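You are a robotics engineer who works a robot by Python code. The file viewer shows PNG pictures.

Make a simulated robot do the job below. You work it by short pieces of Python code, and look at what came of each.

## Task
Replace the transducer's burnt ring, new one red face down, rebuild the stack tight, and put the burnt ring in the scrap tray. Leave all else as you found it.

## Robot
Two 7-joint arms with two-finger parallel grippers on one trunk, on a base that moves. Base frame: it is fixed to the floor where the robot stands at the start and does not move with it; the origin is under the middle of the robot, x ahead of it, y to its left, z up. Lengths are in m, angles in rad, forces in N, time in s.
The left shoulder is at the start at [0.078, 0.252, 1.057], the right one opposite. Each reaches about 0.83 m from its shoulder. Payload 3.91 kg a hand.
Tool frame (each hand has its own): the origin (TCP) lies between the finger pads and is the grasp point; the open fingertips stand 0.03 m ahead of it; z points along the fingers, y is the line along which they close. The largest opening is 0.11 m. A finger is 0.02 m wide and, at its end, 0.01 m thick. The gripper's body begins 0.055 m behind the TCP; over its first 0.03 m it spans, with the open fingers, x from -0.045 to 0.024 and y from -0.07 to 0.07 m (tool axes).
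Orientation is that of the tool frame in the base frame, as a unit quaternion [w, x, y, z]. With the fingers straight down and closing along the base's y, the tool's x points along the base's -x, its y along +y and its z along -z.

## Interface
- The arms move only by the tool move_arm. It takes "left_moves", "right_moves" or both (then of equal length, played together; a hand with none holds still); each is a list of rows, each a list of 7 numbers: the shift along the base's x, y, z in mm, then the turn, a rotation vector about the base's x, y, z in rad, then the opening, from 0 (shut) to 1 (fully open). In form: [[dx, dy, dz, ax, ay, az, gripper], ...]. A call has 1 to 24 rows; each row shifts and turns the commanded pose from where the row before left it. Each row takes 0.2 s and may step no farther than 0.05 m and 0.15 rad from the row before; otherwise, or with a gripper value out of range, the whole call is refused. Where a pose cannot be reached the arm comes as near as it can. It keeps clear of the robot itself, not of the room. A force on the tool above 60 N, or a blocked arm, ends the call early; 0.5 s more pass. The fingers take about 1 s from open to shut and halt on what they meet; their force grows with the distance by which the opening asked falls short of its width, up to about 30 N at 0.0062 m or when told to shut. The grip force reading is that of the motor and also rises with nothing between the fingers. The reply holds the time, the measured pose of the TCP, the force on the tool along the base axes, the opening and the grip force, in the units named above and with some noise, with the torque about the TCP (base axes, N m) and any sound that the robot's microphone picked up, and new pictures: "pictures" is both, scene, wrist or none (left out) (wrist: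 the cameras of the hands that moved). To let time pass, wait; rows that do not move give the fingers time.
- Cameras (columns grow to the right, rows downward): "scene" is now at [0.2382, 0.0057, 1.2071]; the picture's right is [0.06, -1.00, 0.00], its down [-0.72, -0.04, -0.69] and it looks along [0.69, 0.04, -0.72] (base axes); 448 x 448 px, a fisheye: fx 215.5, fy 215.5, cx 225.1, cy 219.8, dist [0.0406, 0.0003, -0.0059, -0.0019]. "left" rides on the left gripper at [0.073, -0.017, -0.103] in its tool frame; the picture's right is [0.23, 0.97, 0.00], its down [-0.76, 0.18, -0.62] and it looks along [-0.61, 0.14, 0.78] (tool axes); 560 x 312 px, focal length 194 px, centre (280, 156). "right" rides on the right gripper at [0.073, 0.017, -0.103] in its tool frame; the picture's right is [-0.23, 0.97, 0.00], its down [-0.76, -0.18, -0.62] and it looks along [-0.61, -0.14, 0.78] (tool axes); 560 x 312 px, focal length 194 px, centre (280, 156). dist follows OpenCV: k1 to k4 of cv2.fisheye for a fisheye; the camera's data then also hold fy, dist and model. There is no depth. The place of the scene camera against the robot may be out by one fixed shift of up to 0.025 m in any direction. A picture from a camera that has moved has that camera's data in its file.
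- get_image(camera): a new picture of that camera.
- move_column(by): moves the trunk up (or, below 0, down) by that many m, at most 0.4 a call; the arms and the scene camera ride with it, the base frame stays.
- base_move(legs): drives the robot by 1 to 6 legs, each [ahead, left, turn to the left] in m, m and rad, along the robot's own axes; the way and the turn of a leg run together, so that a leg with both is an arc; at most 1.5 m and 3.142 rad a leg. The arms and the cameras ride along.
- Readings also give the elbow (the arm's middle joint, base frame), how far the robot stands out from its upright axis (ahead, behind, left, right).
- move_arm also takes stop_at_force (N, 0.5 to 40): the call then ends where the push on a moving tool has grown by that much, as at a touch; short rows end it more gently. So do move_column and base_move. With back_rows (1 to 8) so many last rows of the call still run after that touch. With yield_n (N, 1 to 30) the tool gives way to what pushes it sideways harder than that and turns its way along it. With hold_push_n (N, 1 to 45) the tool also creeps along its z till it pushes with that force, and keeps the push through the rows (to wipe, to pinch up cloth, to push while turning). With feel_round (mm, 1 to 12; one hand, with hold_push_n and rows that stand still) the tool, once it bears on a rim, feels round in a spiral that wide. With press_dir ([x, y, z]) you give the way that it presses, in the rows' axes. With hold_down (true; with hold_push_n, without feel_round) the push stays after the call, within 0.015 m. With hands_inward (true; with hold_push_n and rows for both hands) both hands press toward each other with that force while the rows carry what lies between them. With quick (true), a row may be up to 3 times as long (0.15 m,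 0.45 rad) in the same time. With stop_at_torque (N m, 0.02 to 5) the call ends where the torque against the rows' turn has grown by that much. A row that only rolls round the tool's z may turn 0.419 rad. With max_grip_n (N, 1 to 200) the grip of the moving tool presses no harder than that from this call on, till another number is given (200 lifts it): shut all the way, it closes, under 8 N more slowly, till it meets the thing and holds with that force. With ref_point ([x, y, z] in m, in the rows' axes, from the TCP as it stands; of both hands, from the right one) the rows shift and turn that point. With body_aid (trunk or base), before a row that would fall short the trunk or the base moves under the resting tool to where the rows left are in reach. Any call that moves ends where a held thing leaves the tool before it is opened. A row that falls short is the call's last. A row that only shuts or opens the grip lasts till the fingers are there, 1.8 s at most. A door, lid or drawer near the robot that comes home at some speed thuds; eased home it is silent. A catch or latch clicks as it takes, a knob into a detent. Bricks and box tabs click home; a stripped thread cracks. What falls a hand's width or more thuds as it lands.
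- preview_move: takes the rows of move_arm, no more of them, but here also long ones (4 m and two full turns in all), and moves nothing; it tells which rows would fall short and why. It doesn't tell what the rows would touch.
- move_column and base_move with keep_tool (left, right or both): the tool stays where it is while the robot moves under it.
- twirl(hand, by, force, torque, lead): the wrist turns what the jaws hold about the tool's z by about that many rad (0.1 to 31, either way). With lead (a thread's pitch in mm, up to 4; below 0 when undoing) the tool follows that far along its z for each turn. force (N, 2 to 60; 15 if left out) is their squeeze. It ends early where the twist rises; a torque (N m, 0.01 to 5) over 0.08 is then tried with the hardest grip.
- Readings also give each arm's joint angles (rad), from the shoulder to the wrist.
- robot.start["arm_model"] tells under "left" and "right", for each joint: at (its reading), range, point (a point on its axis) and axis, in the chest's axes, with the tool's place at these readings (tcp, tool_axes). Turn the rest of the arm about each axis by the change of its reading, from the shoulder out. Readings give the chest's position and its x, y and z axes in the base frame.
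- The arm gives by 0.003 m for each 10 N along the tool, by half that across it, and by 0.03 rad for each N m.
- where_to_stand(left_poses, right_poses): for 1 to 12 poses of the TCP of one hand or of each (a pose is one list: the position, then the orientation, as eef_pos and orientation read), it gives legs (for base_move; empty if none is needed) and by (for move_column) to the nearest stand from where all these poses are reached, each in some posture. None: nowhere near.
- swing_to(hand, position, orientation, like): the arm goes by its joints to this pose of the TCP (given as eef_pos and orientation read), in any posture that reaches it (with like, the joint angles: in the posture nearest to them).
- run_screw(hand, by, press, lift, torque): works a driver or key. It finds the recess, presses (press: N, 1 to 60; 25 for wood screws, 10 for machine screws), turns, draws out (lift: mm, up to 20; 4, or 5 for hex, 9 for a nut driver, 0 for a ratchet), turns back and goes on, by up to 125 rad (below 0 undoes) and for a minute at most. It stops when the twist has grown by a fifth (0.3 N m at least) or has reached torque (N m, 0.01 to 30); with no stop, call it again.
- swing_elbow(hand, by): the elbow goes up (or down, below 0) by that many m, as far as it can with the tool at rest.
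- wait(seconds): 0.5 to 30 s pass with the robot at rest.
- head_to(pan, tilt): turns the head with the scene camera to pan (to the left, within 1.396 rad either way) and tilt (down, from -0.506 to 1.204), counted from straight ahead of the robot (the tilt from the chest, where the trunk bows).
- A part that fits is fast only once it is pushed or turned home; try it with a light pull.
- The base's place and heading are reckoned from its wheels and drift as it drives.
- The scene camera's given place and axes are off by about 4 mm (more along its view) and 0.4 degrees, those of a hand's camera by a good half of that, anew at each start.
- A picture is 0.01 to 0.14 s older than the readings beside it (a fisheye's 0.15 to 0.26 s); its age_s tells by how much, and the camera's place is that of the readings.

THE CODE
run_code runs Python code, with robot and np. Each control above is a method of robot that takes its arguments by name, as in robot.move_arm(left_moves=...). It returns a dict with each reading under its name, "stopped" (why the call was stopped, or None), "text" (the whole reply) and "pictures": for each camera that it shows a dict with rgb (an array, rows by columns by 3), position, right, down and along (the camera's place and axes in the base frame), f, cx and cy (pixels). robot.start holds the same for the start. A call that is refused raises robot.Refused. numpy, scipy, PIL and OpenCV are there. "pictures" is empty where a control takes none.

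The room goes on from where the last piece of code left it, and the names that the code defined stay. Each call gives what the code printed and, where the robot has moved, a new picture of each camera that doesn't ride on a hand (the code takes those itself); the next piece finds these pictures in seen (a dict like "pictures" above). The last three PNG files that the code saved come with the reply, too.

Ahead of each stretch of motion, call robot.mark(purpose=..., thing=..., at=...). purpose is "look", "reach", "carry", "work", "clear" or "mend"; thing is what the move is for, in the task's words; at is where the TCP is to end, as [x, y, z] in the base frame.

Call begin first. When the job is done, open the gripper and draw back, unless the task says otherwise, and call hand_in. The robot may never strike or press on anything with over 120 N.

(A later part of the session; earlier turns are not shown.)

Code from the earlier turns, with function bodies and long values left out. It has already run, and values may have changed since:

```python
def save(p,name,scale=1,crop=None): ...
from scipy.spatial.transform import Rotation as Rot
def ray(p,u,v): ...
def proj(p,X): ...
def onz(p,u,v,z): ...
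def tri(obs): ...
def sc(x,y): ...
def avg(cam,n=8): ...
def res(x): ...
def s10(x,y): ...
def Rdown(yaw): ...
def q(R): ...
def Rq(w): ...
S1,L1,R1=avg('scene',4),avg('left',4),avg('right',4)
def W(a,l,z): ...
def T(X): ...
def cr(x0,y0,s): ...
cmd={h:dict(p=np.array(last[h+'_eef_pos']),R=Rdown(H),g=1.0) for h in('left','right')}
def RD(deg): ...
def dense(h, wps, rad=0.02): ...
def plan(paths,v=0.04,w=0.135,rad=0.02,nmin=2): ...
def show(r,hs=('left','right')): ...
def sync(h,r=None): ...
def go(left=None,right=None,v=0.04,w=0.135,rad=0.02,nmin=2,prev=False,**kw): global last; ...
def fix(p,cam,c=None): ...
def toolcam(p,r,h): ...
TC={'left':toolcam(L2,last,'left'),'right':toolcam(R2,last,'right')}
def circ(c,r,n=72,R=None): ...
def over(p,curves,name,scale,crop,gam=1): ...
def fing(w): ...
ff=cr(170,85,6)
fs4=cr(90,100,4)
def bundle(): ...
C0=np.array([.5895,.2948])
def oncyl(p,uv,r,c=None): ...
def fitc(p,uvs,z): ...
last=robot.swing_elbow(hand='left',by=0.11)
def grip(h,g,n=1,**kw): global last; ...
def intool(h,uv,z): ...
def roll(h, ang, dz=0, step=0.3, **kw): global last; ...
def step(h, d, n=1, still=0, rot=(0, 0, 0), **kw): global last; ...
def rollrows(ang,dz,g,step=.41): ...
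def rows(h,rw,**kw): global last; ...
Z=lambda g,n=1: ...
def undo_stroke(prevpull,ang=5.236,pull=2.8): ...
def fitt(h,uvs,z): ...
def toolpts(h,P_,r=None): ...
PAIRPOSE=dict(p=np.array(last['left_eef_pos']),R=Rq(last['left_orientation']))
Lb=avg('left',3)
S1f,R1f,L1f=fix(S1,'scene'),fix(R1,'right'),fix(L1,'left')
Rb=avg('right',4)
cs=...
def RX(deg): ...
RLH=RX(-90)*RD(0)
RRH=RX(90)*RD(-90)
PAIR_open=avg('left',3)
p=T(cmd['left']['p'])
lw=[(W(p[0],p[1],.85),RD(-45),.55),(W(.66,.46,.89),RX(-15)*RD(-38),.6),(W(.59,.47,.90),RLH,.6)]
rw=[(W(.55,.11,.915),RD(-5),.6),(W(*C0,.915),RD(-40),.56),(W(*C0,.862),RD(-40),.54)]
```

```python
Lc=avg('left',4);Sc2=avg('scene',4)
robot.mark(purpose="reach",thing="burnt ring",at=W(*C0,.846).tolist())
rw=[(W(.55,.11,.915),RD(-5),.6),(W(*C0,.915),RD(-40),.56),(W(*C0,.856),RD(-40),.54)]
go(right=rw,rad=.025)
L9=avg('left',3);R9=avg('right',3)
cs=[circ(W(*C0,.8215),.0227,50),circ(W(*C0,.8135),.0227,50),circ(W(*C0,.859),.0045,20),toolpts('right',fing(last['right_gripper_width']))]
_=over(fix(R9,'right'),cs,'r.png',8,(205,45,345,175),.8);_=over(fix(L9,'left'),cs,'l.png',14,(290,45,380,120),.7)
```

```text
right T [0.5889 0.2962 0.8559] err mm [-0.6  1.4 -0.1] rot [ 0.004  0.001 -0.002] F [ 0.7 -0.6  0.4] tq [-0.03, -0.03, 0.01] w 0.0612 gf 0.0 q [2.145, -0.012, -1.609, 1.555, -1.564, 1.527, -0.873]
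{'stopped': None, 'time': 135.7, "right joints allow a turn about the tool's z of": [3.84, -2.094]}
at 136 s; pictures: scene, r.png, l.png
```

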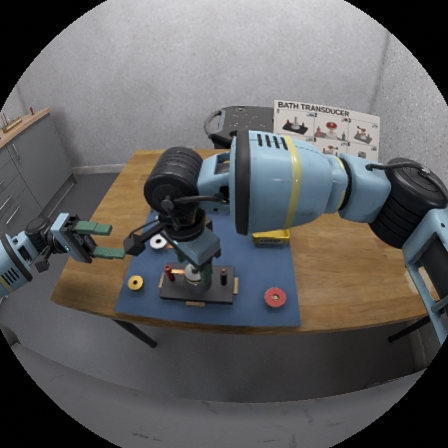

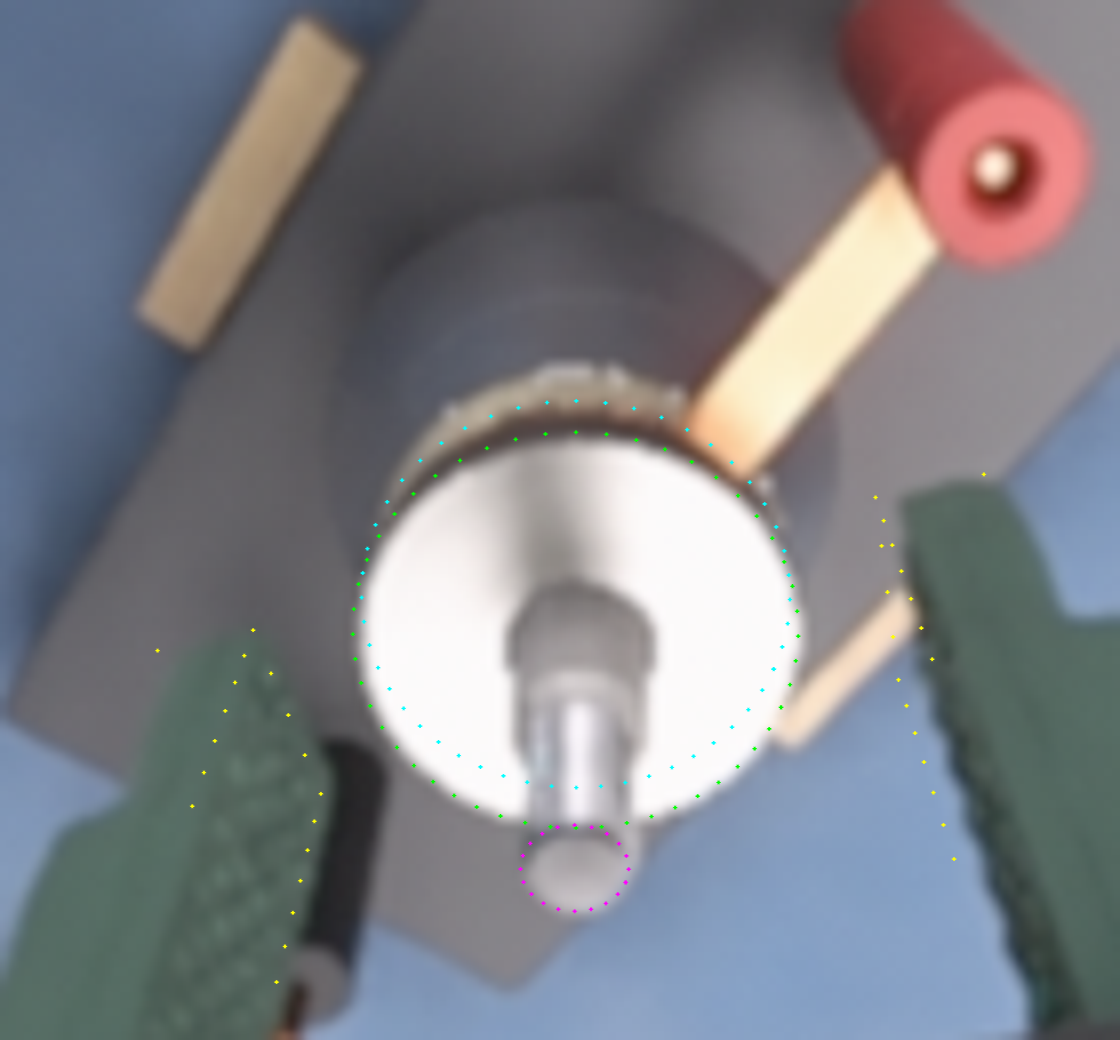

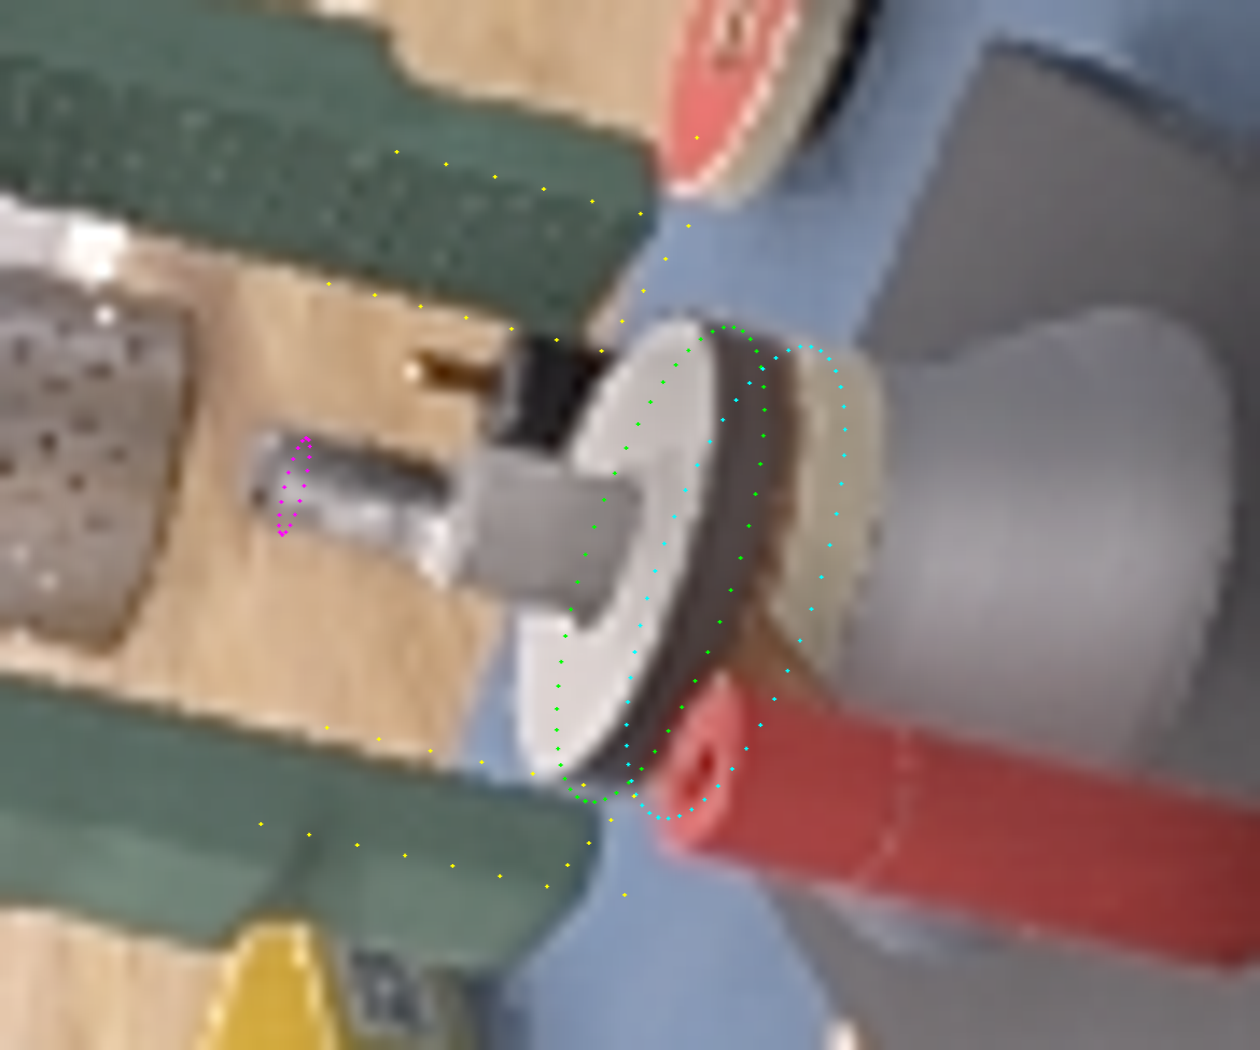

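```python
f=cr(205,45,8)
print(fitt('right',[f(*x) for x in[(358,640),(580,433),(805,640),(520,822),(645,821)]],.0335),intool('right',f(577,872),-.004))
print([intool('right',f(*x),.0295) for x in[(260,630),(337,778),(900,500)]])
print({k:v for k,v in toolcam(R9,last,'right').items() if k!='rgb'})
def tc(h,p): t=fix(TC[h],h);t['rgb']=p['rgb'];return t
_=over(tc('right',R9),[fing(last['right_gripper_width']),circ([0,0,.0335],.0225,50)],'r.png',8,(205,45,345,175),.8)
```

```text
(array([-0.0015, -0.0019]), 0.02269, 4e-05) [-0.0013 -0.0021 -0.004 ]
[array([ 0.0099, -0.0315,  0.0295]), array([-0.0084, -0.0299,  0.0295]), array([0.0091, 0.0311, 0.0295])]
{'position': array([ 0.0728,  0.0185, -0.1026]), 'right': array([-0.2243,  0.9746, -0.0004]), 'down': array([-0.7619, -0.1756, -0.6234]), 'along': array([-0.6076, -0.1395,  0.7819]), 'f': 193.8, 'cx': 280.0, 'cy': 156.0, 'age_s': 0.091}
at 136 s; pictures: r.png
```

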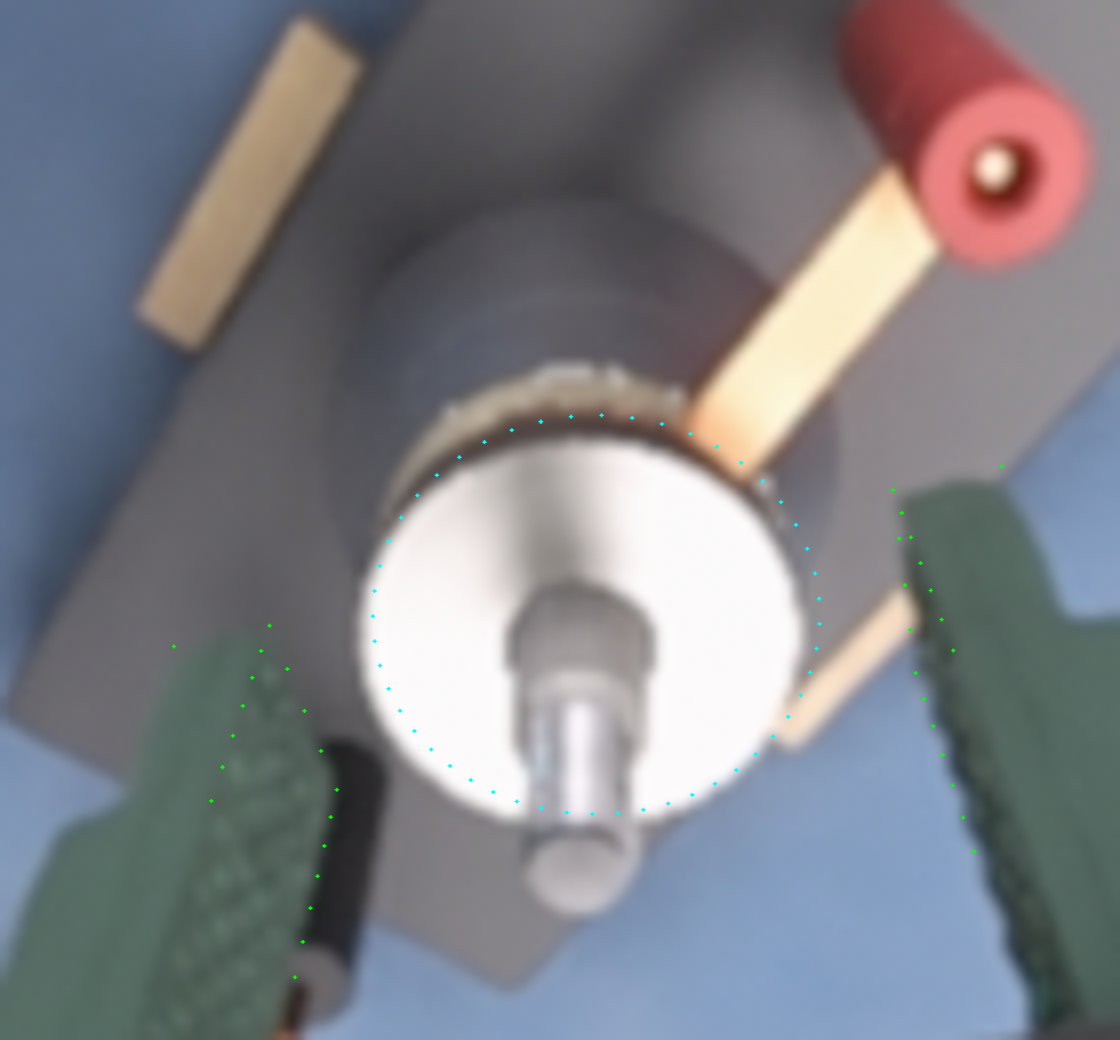

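```python
def tshift(h,x,y,z=0): return cmd[h]['p']+cmd[h]['R'].apply([x,y,z])
go(right=[(tshift('right',-.0014,-.0017,.0088),None,.47)],v=.01)
L9=avg('left',3);R9=avg('right',3)
_=over(tc('right',R9),[fing(last['right_gripper_width']),circ([0,0,.0247],.0226,50)],'r.png',8,(205,45,345,175),.8);_=over(fix(L9,'left'),[],'l.png',14,(290,45,380,120),.7)
```

```text
right T [0.5903 0.2943 0.8454] err mm [ 0.8  1.7 -1.8] rot [ 0.004  0.001 -0.002] F [ 0.6 -0.2 -0.4] tq [0.0, -0.04, 0.02] w 0.0505 gf 0.1 q [2.129, -0.005, -1.623, 1.56, -1.58, 1.513, -0.874]
{'stopped': None, 'time': 136.9, "right joints allow a turn about the tool's z of": [3.84, -2.094]}
at 137 s; pictures: scene, r.png, l.png
```

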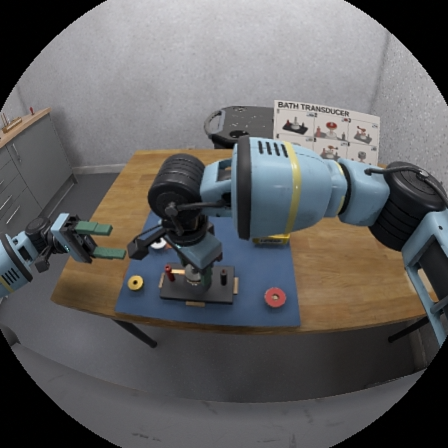

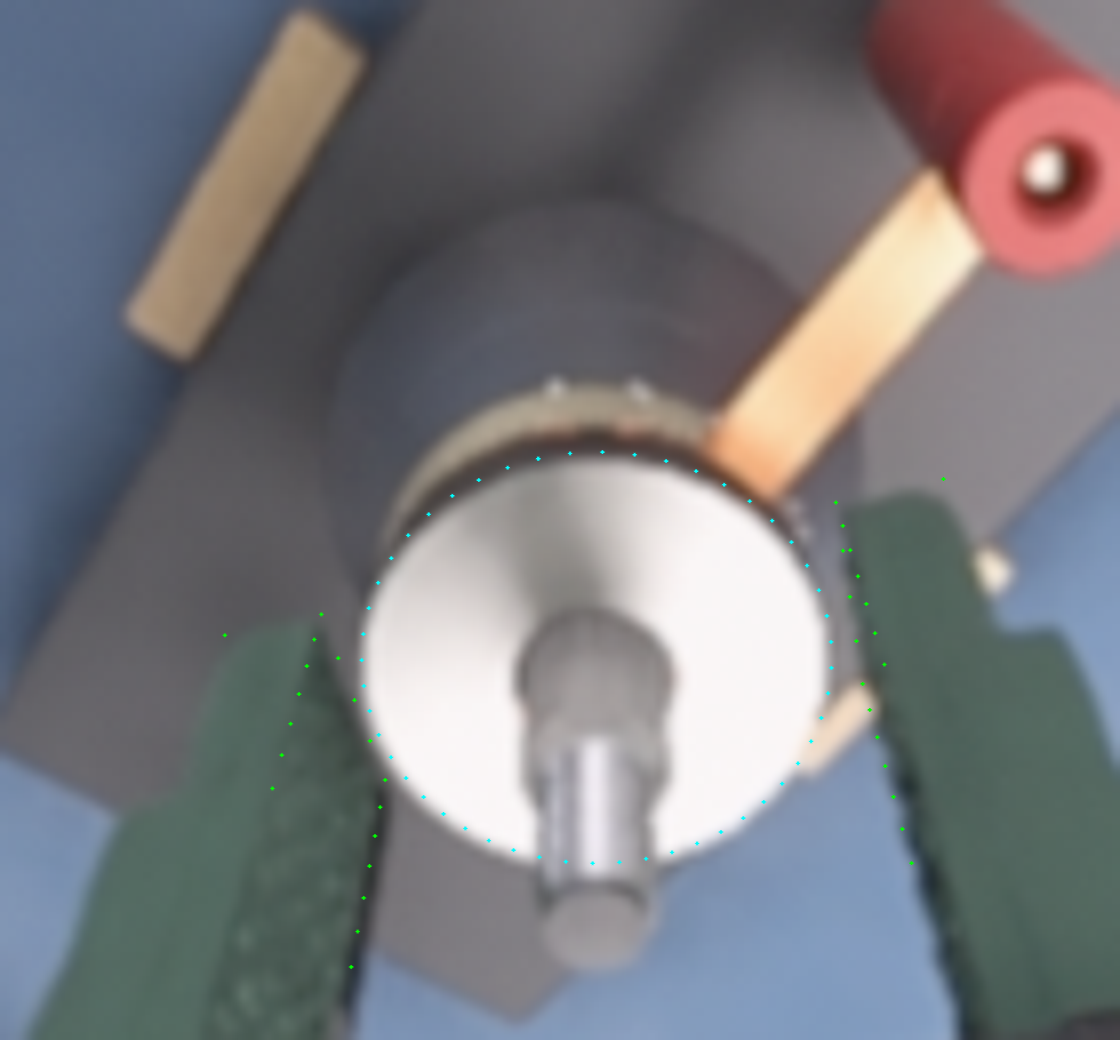

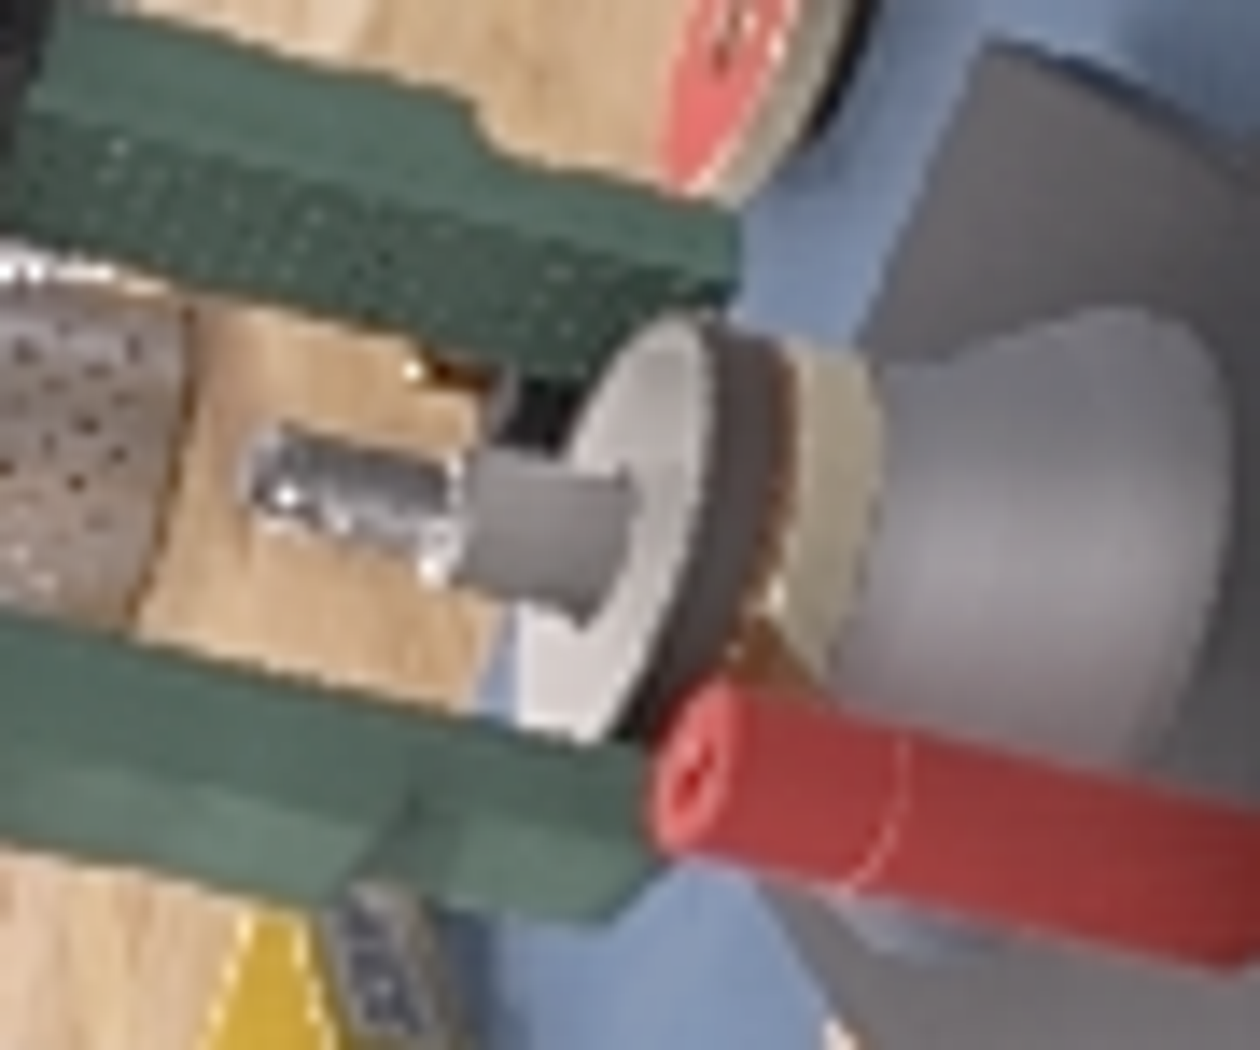

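```python
grip('right',0,max_grip_n=20)
robot.mark(purpose="carry",thing="burnt ring",at=W(.765,.1255,.797).tolist())
step('right',(0,0,9),3,stop_at_force=6)
L9=avg('left',3);R9=avg('right',3)
_=over(tc('right',R9),[fing(last['right_gripper_width']),circ([0,0,.0247],.0226,50)],'r.png',8,(205,45,345,175),.8);_=over(fix(L9,'left'),[],'l.png',14,(290,45,380,120),.7)
```

```text
right T [0.5908 0.2937 0.8478] err mm [1.4 1.1 0.6] rot [ 0.002  0.002 -0.002] F [0.7 0.8 1.2] tq [0.0, 0.07, -0.03] w 0.0444 gf 17.3 q [2.131, -0.005, -1.621, 1.56, -1.578, 1.517, -0.874]
{'stopped': None, 'time': 137.7, "right joints allow a turn about the tool's z of": [3.84, -2.094]}
meanF [-0.057   0.2972  0.23  ]
right T [0.5899 0.2943 0.8553] err mm [ 0.4  1.7 -0.9] rot [ 0.004  0.001 -0.002] F [-0.6 -0.1 -0.2] tq [-0.01, 0.02, 0.01] w 0.0443 gf 16.9 q [2.143, -0.005, -1.609, 1.564, -1.566, 1.527, -0.873]
{'stopped': None, 'time': 138.7, "right joints allow a turn about the tool's z of": [3.84, -2.094]}
at 139 s; pictures: scene, r.png, l.png
```

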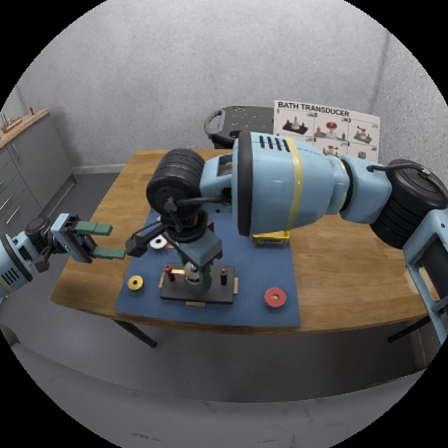

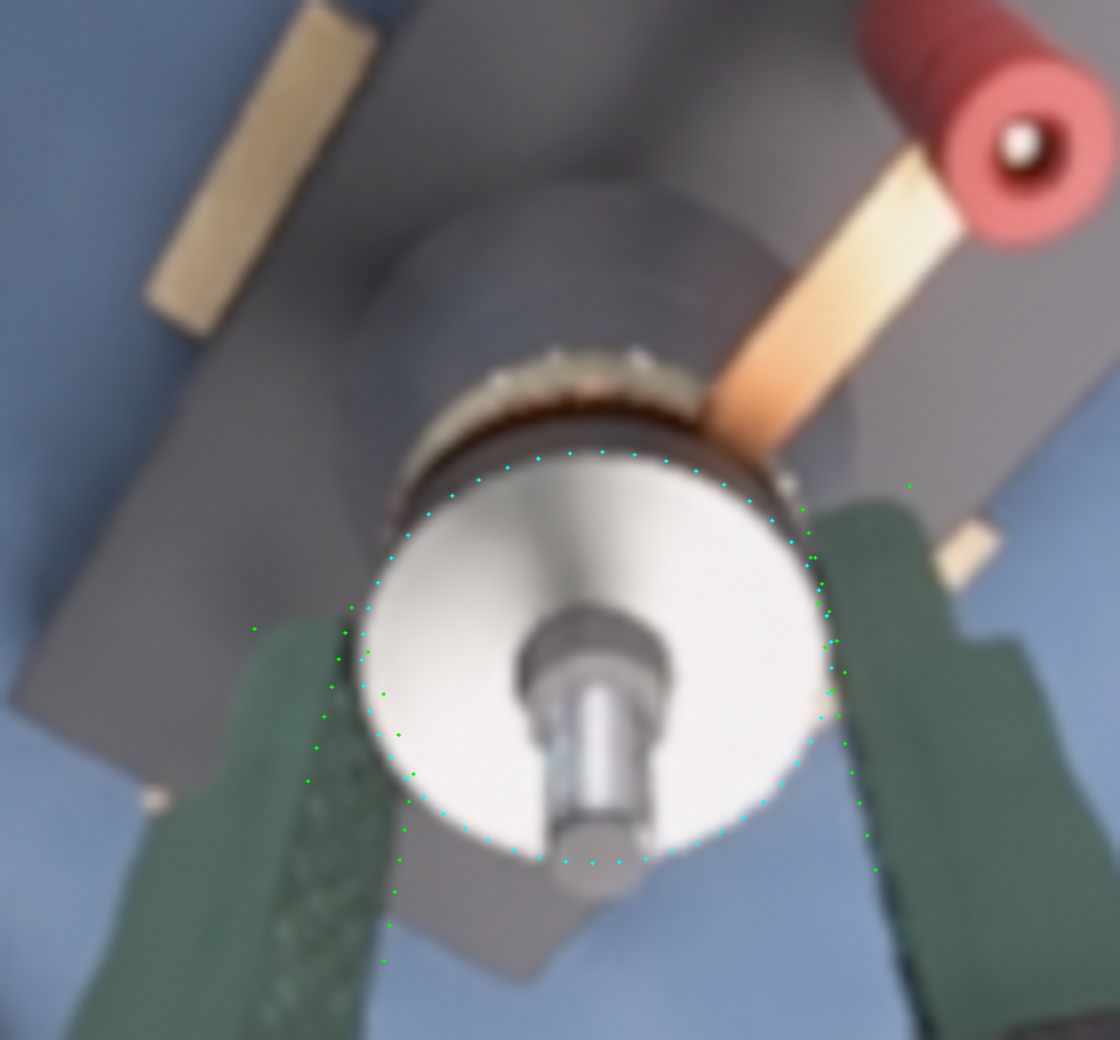

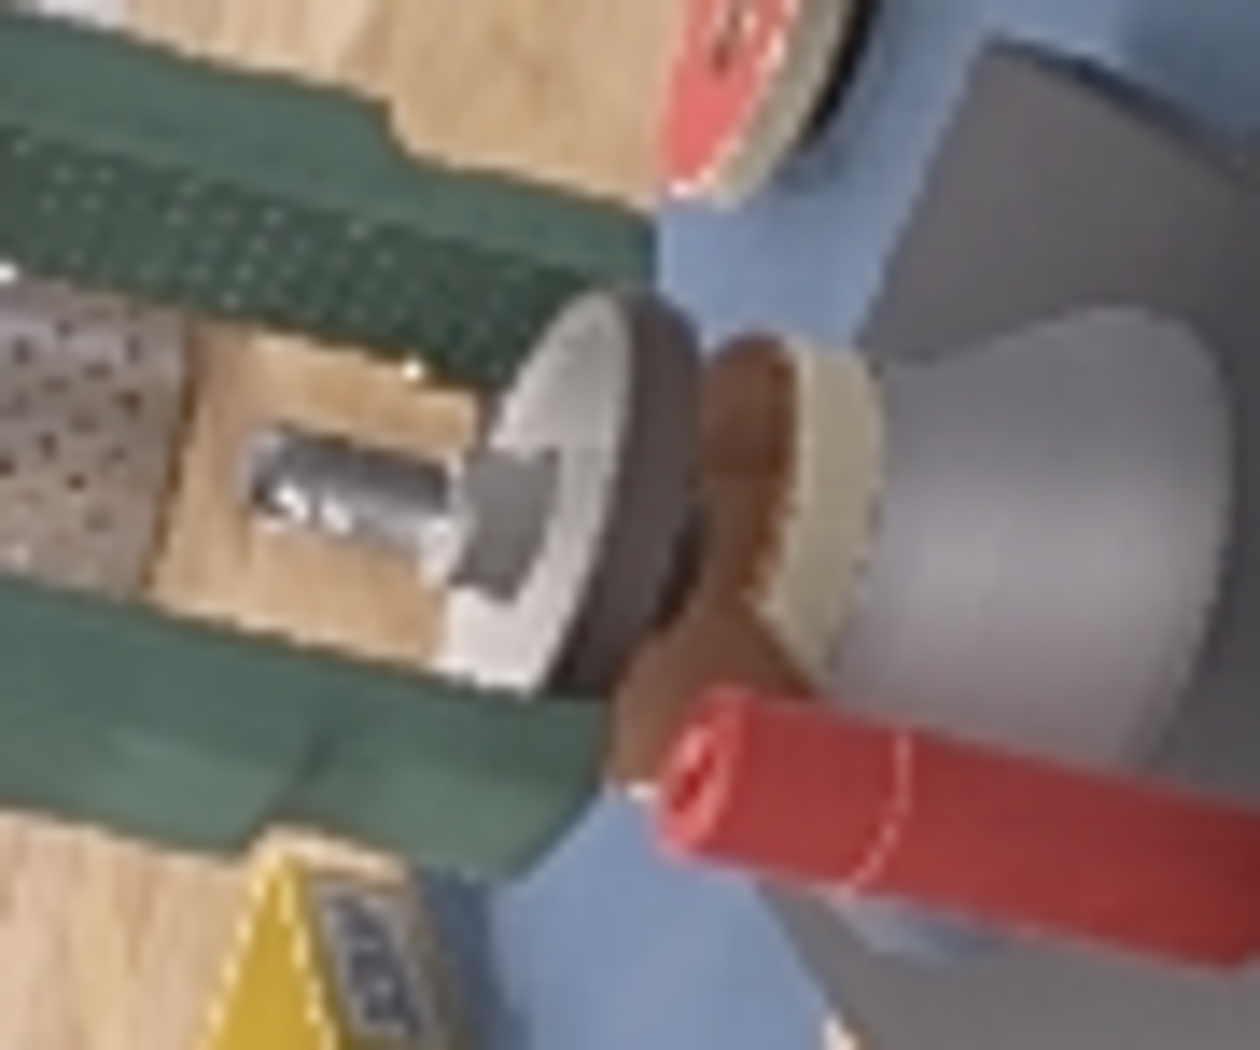

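```python
p=T(cmd['right']['p']);PTR=(.763,.1245)
rw=[(W(p[0],p[1],.925),None,0),(W(.745,.14,.90),RD(-45),0),(W(*PTR,.85),RD(-45),0),(W(*PTR,.822),RD(-45),0)]
go(right=rw+[(W(*PTR,.79),RD(-45),0)],prev=True)
go(right=[(W(p[0],p[1],.898),None,0)],v=.006,stop_at_force=6)
if not last['stopped']: go(right=rw,rad=.02)
save(avg('right',2),'r.png',2);save(avg('left',2),'l.png',6,(270,30,400,170))
```

```text
12 every row is in reach
right T [0.5905 0.2942 0.897 ] err mm [ 1.   1.6 -1. ] rot [ 0.004  0.001 -0.002] F [ 0.3 -0.4 -0.8] tq [0.02, 0.03, 0.0] w 0.0443 gf 17.2 q [2.203, -0.003, -1.55, 1.56, -1.506, 1.587, -0.876]
{'stopped': None, 'time': 141.0, "right joints allow a turn about the tool's z of": [3.84, -2.094]}
right T [0.7635 0.1272 0.8217] err mm [ 0.5  2.7 -0.3] rot [0.004 0.001 0.005] F [-0.4 -0.1 -1.5] tq [0.02, 0.0, 0.04] w 0.0443 gf 16.6 q [2.068, 0.258, -1.597, 1.183, -1.614, 1.503, -1.433]
{'stopped': None, 'time': 143.4, "right joints allow a turn about the tool's z of": [4.363, -1.571]}
at 143 s; pictures: scene, r.png, l.png
```

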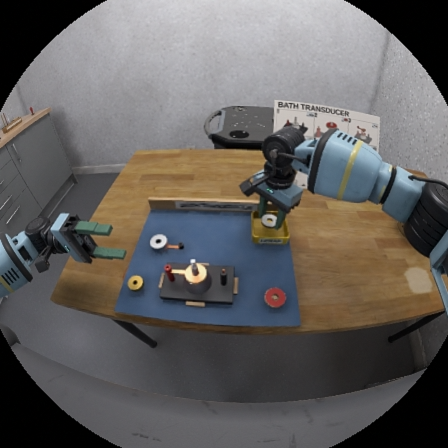

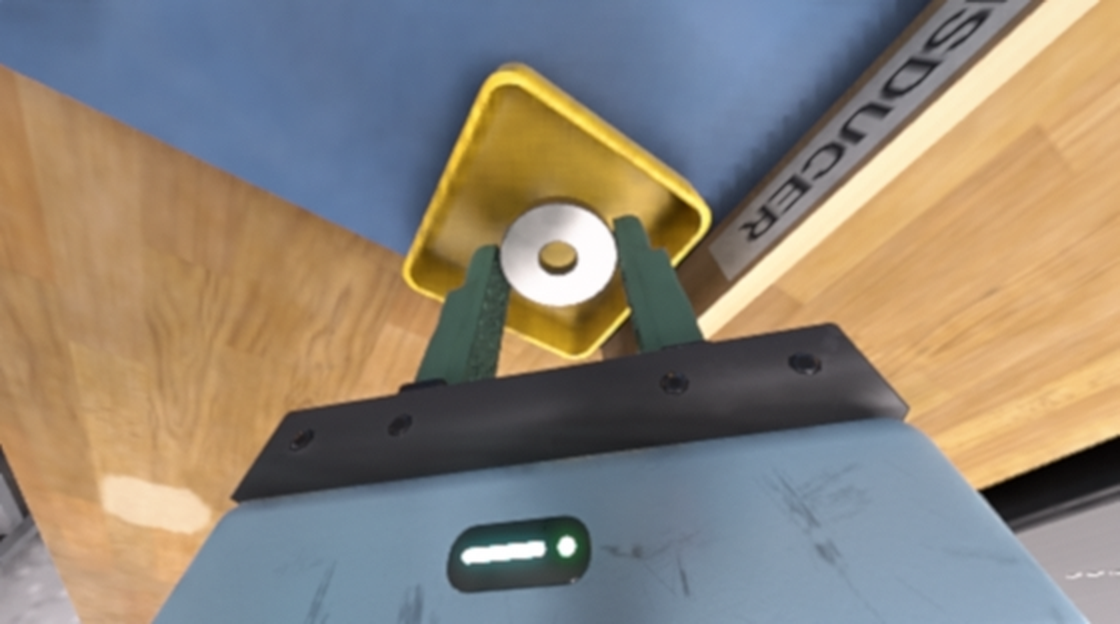

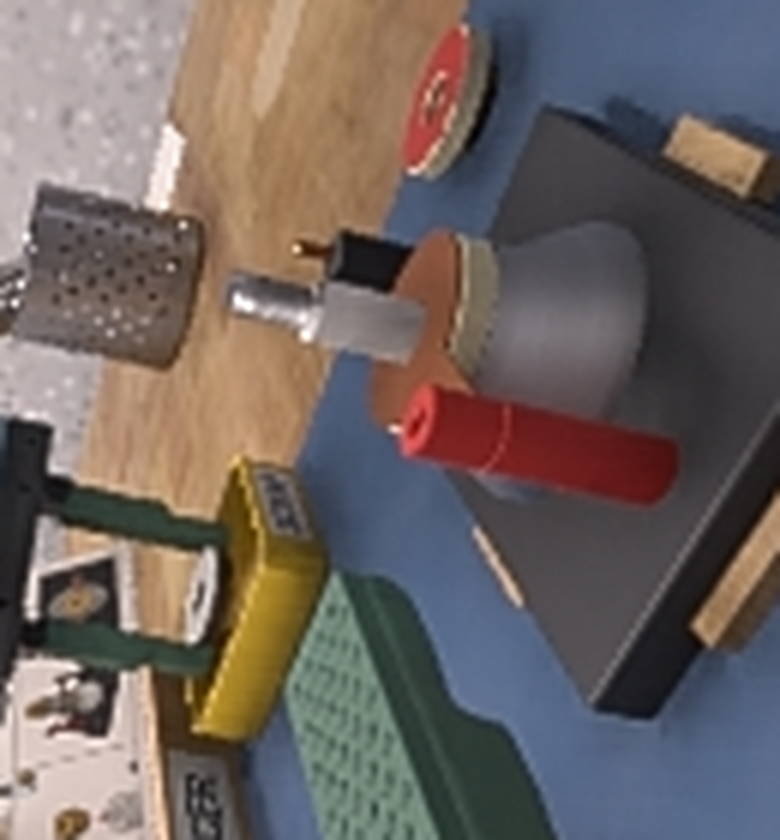

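```python
step('right',(0,0,-34),8,stop_at_force=3)
zt_=last['right_eef_pos'][2]
if last['stopped'] and zt_<.802:
    robot.mark(purpose="clear",thing="burnt ring",at=W(*PTR,.85).tolist())
    rows('right',[[0,0,-.6,0,0,0,0]]+Z(.5))
    sync('right');p=T(cmd['right']['p']);PR=(.5595,.1245)
    robot.mark(purpose="reach",thing="new ring",at=W(*PR,.795).tolist())
    go(right=[(W(p[0],p[1],.85),RD(-45),.52),(W(*PR,.85),RD(-90),.58),(W(*PR,.815),RD(-90),.58)],rad=.02)
R9=avg('right',3)
_=over(tc('right',R9),[fing(last['right_gripper_width']),circ([0,0,.039],.0226,50)],'r.png',8,(205,45,345,175),.8);save(avg('left',2),'l.png',8,(290,10,400,170))
```

```text
right T [0.7627 0.127  0.7957] err mm [-0.3  2.5  7.7] rot [0.004 0.001 0.005] F [-0.4 -0.1  0.6] tq [-0.03, 0.08, -0.01] w 0.0443 gf 16.6 q [2.037, 0.25, -1.634, 1.164, -1.623, 1.45, -1.44]
{'stopped': "stopped in row 8 (right hand): the force on the tool changed by as much as was asked; the commanded pose now lies on the row's line, as far along as the tool got", 'time': 145.6, "right joints allow a turn about the tool's z of": [4.363, -1.571], 'stopped in row 8 (right hand)': "the force on the tool changed by as much as was asked; the commanded pose now lies on the row's line, as far along as the tool got"}
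right T [0.7628 0.127  0.7957] err mm [0.1 0.  0.6] rot [-0.001  0.002  0.   ] F [-0.1  1.5  1.7] tq [-0.01, 0.03, 0.01] w 0.055 gf 0.1 q [2.037, 0.25, -1.634, 1.161, -1.621, 1.452, -1.442]
{'stopped': None, 'time': 146.2, "right joints allow a turn about the tool's z of": [4.363, -1.571]}
right T [0.5598 0.1249 0.8144] err mm [ 0.3  0.4 -0.6] rot [-0.    -0.007 -0.001] F [ 0.2 -0.2 -0.1] tq [-0.02, -0.02, -0.03] w 0.0639 gf 0.1 q [2.046, 0.511, -1.651, 2.082, -1.707, 1.504, 0.01]
{'stopped': None, 'time': 148.6, "right joints allow a turn about the tool's z of": [2.967, -2.967]}
at 149 s; pictures: scene, r.png, l.png
```

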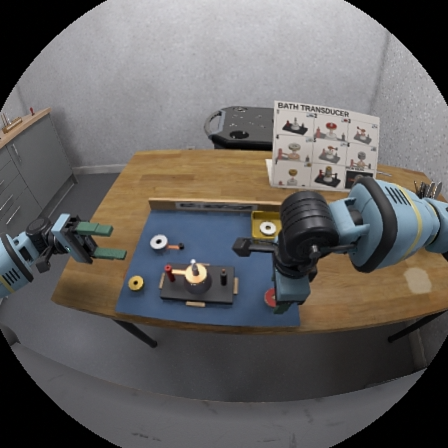

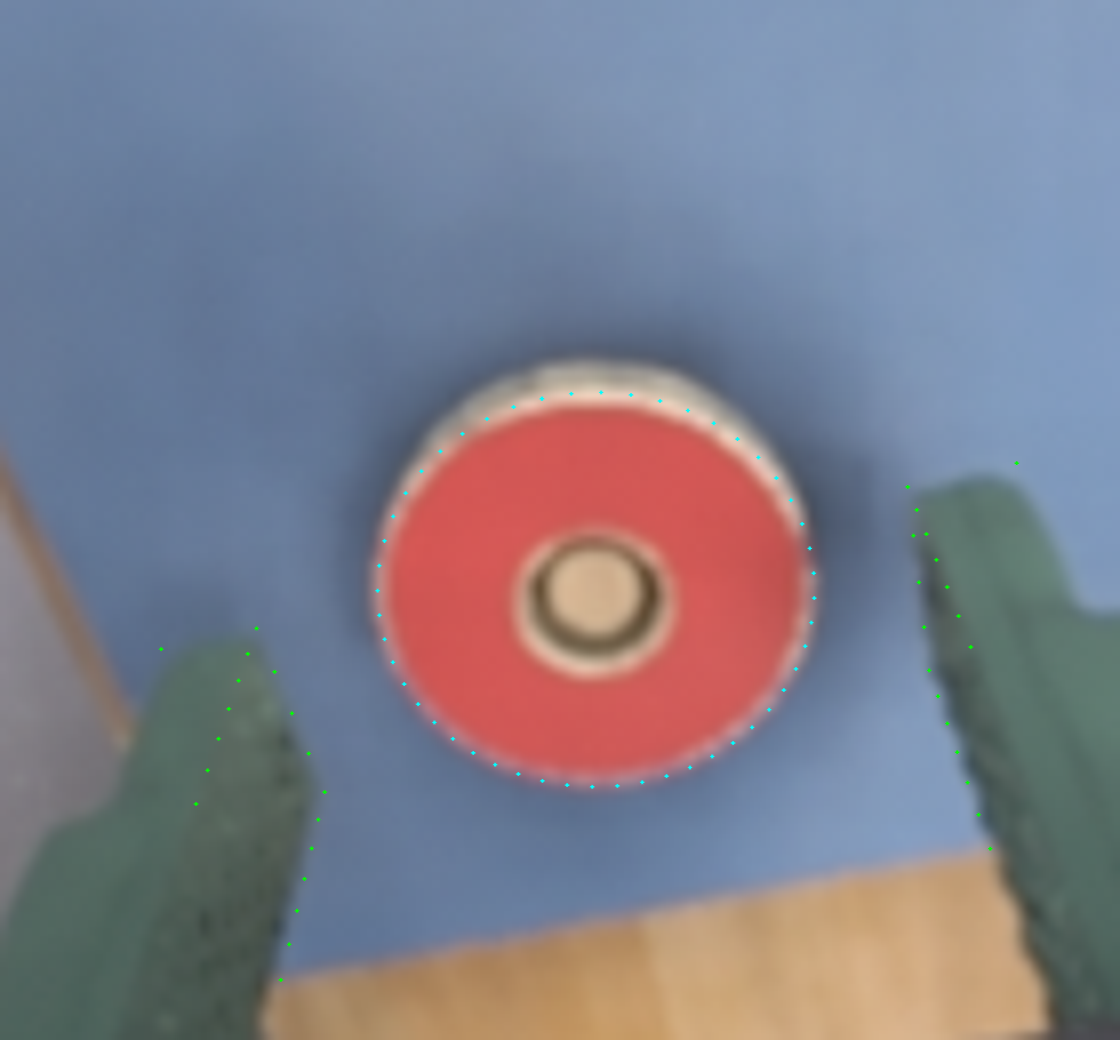

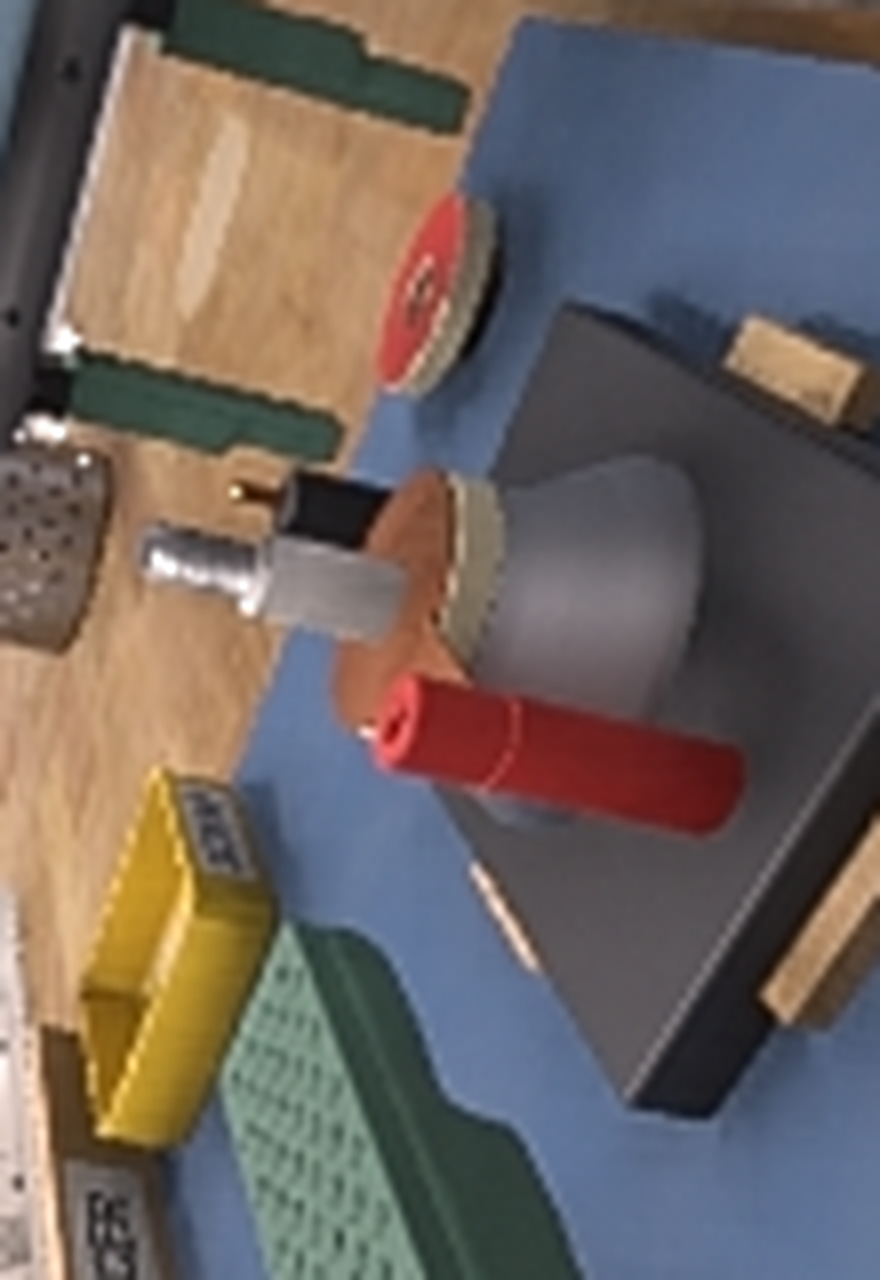

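```python
go(right=[(tshift('right',0,0,.0187),None,.5)],v=.015)
grip('right',0,max_grip_n=20)
R9=avg('right',3)
_=over(tc('right',R9),[fing(last['right_gripper_width']),circ([0,0,.0203],.0226,50)],'r.png',8,(205,45,345,175),.8)
for HO in[(.56,.25,.96),(.56,.22,.96)]:
    rw=[(W(*PR,.84),RD(-90),0),(W(.56,.14,.90),RX(25)*RD(-90),0),(W(HO[0],HO[1]-.0243,HO[2]),RRH,0)]
    lw=[(W(HO[0],HO[1]+.075,HO[2]),RLH,.6)]
    go(lw,rw,prev=True)
    go(lw+[(W(HO[0],HO[1]+.028,HO[2]),RLH,.6)],rw,prev=True)
```

```text
right T [0.5598 0.1236 0.7955] err mm [ 0.3 -0.9 -0.8] rot [-0.    -0.007  0.001] F [-0.3 -0.  -0.6] tq [0.0, 0.07, -0.01] w 0.0543 gf 0.1 q [2.014, 0.508, -1.674, 2.066, -1.751, 1.482, 0.003]
{'stopped': None, 'time': 149.7, "right joints allow a turn about the tool's z of": [2.967, -2.967]}
right T [0.5603 0.1237 0.7957] err mm [ 0.8 -0.8 -0.6] rot [-0.    -0.007  0.001] F [0.5 0.3 0.1] tq [-0.01, -0.03, 0.01] w 0.0432 gf 17.5 q [2.014, 0.508, -1.672, 2.066, -1.749, 1.484, 0.002]
{'stopped': None, 'time': 150.7, "right joints allow a turn about the tool's z of": [2.967, -2.967]}
meanF [-0.0505 -0.2593  0.    ]
15 every row is in reach
15 every row is in reach
15 every row is in reach
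15 every row is in reach
at 151 s; pictures: scene, r.png
```

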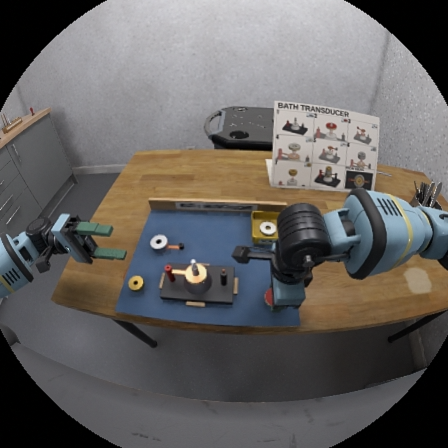

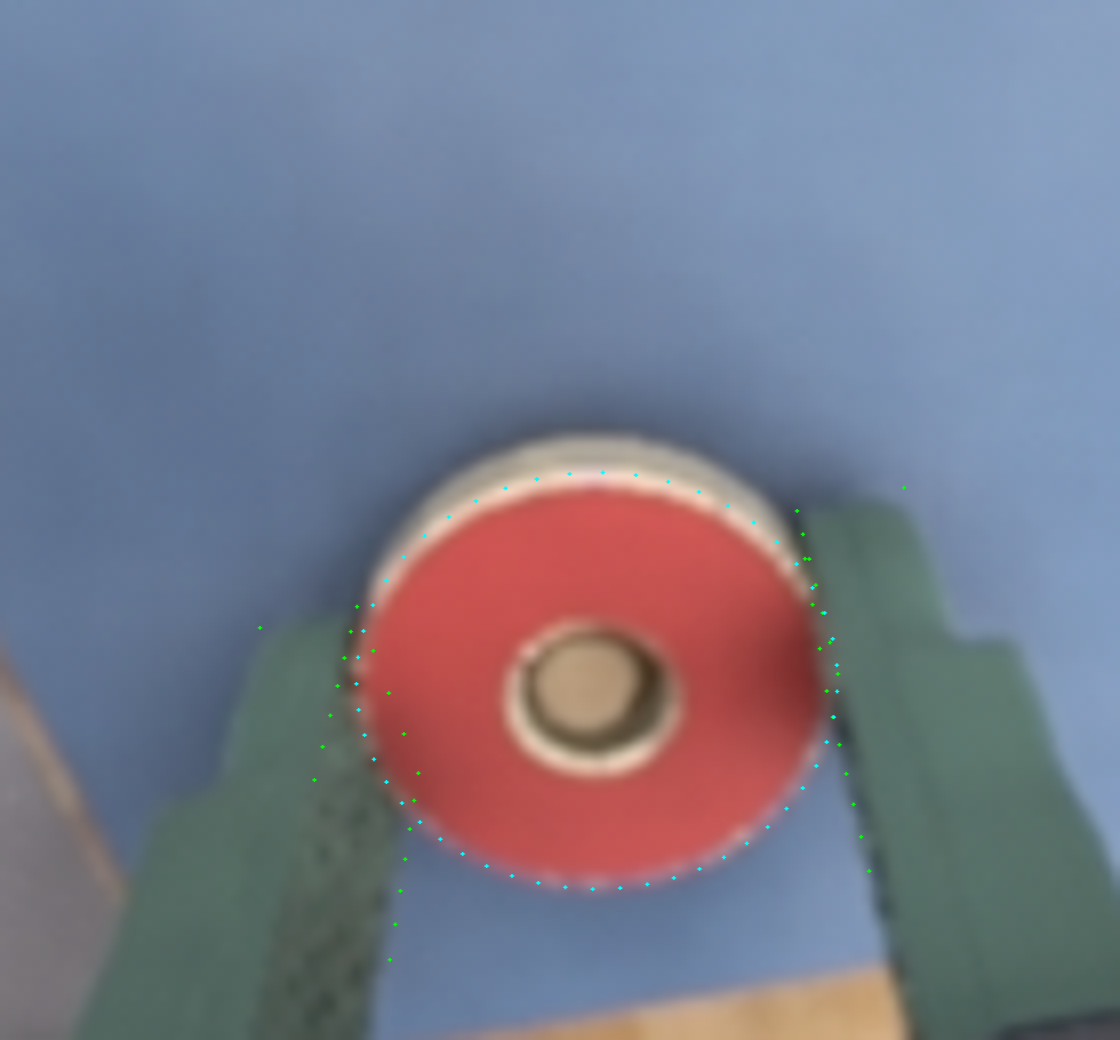

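```python
HO=(.56,.23,.96)
robot.mark(purpose="carry",thing="new ring",at=W(HO[0],HO[1]-.0243,HO[2]).tolist())
p=T(cmd['right']['p'])
rw=[(W(p[0],p[1],.84),RD(-90),0),(W(.56,.14,.90),RX(25)*RD(-90),0),(W(HO[0],HO[1]-.0243,HO[2]),RRH,0)]
lw=[(W(.57,.40,.955),RLH,.6),(W(HO[0],HO[1]+.05,HO[2]),RLH,.6)]
go(lw,rw,rad=.025)
L9=avg('left',3);R9=avg('right',3);print(last['left_elbow'],last['right_elbow'])
_=over(tc('right',R9),[fing(last['right_gripper_width']),circ([0,0,.0203],.0226,50)],'r.png',8,(205,35,345,165),.8)
_=over(tc('left',L9),[fing(last['left_gripper_width']),circ([0,0,.046],.0226,50)],'l.png',8,(210,45,350,175),.8)
save(avg('scene',3),'s.png',8,(160,190,300,310))
```

```text
left T [0.5612 0.28   0.96  ] err mm [1.2 0.  0. ] rot [ 0.001 -0.007  0.002] F [-0.4  0.3  0.4] tq [-0.01, 0.01, -0.03] w 0.0656 gf 0.0 q [1.147, 0.867, -0.712, 2.189, 2.225, -0.665, 0.522]
right T [0.5619 0.2043 0.9606] err mm [ 1.9 -1.4  0.6] rot [-0.006 -0.001 -0.003] F [-0.7 -0.4 -1. ] tq [-0.02, 0.0, 0.0] w 0.0432 gf 17.6 q [1.356, 0.745, -0.986, 2.171, -1.101, 0.476, -0.881]
{'stopped': None, 'time': 154.2, "left joints allow a turn about the tool's z of": [3.84, -2.967], "right joints allow a turn about the tool's z of": [5.934, -2.269]}
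[0.5729, 0.546, 0.8764] [0.3255, -0.3752, 0.8881]
at 154 s; pictures: scene, r.png, l.png, s.png
```

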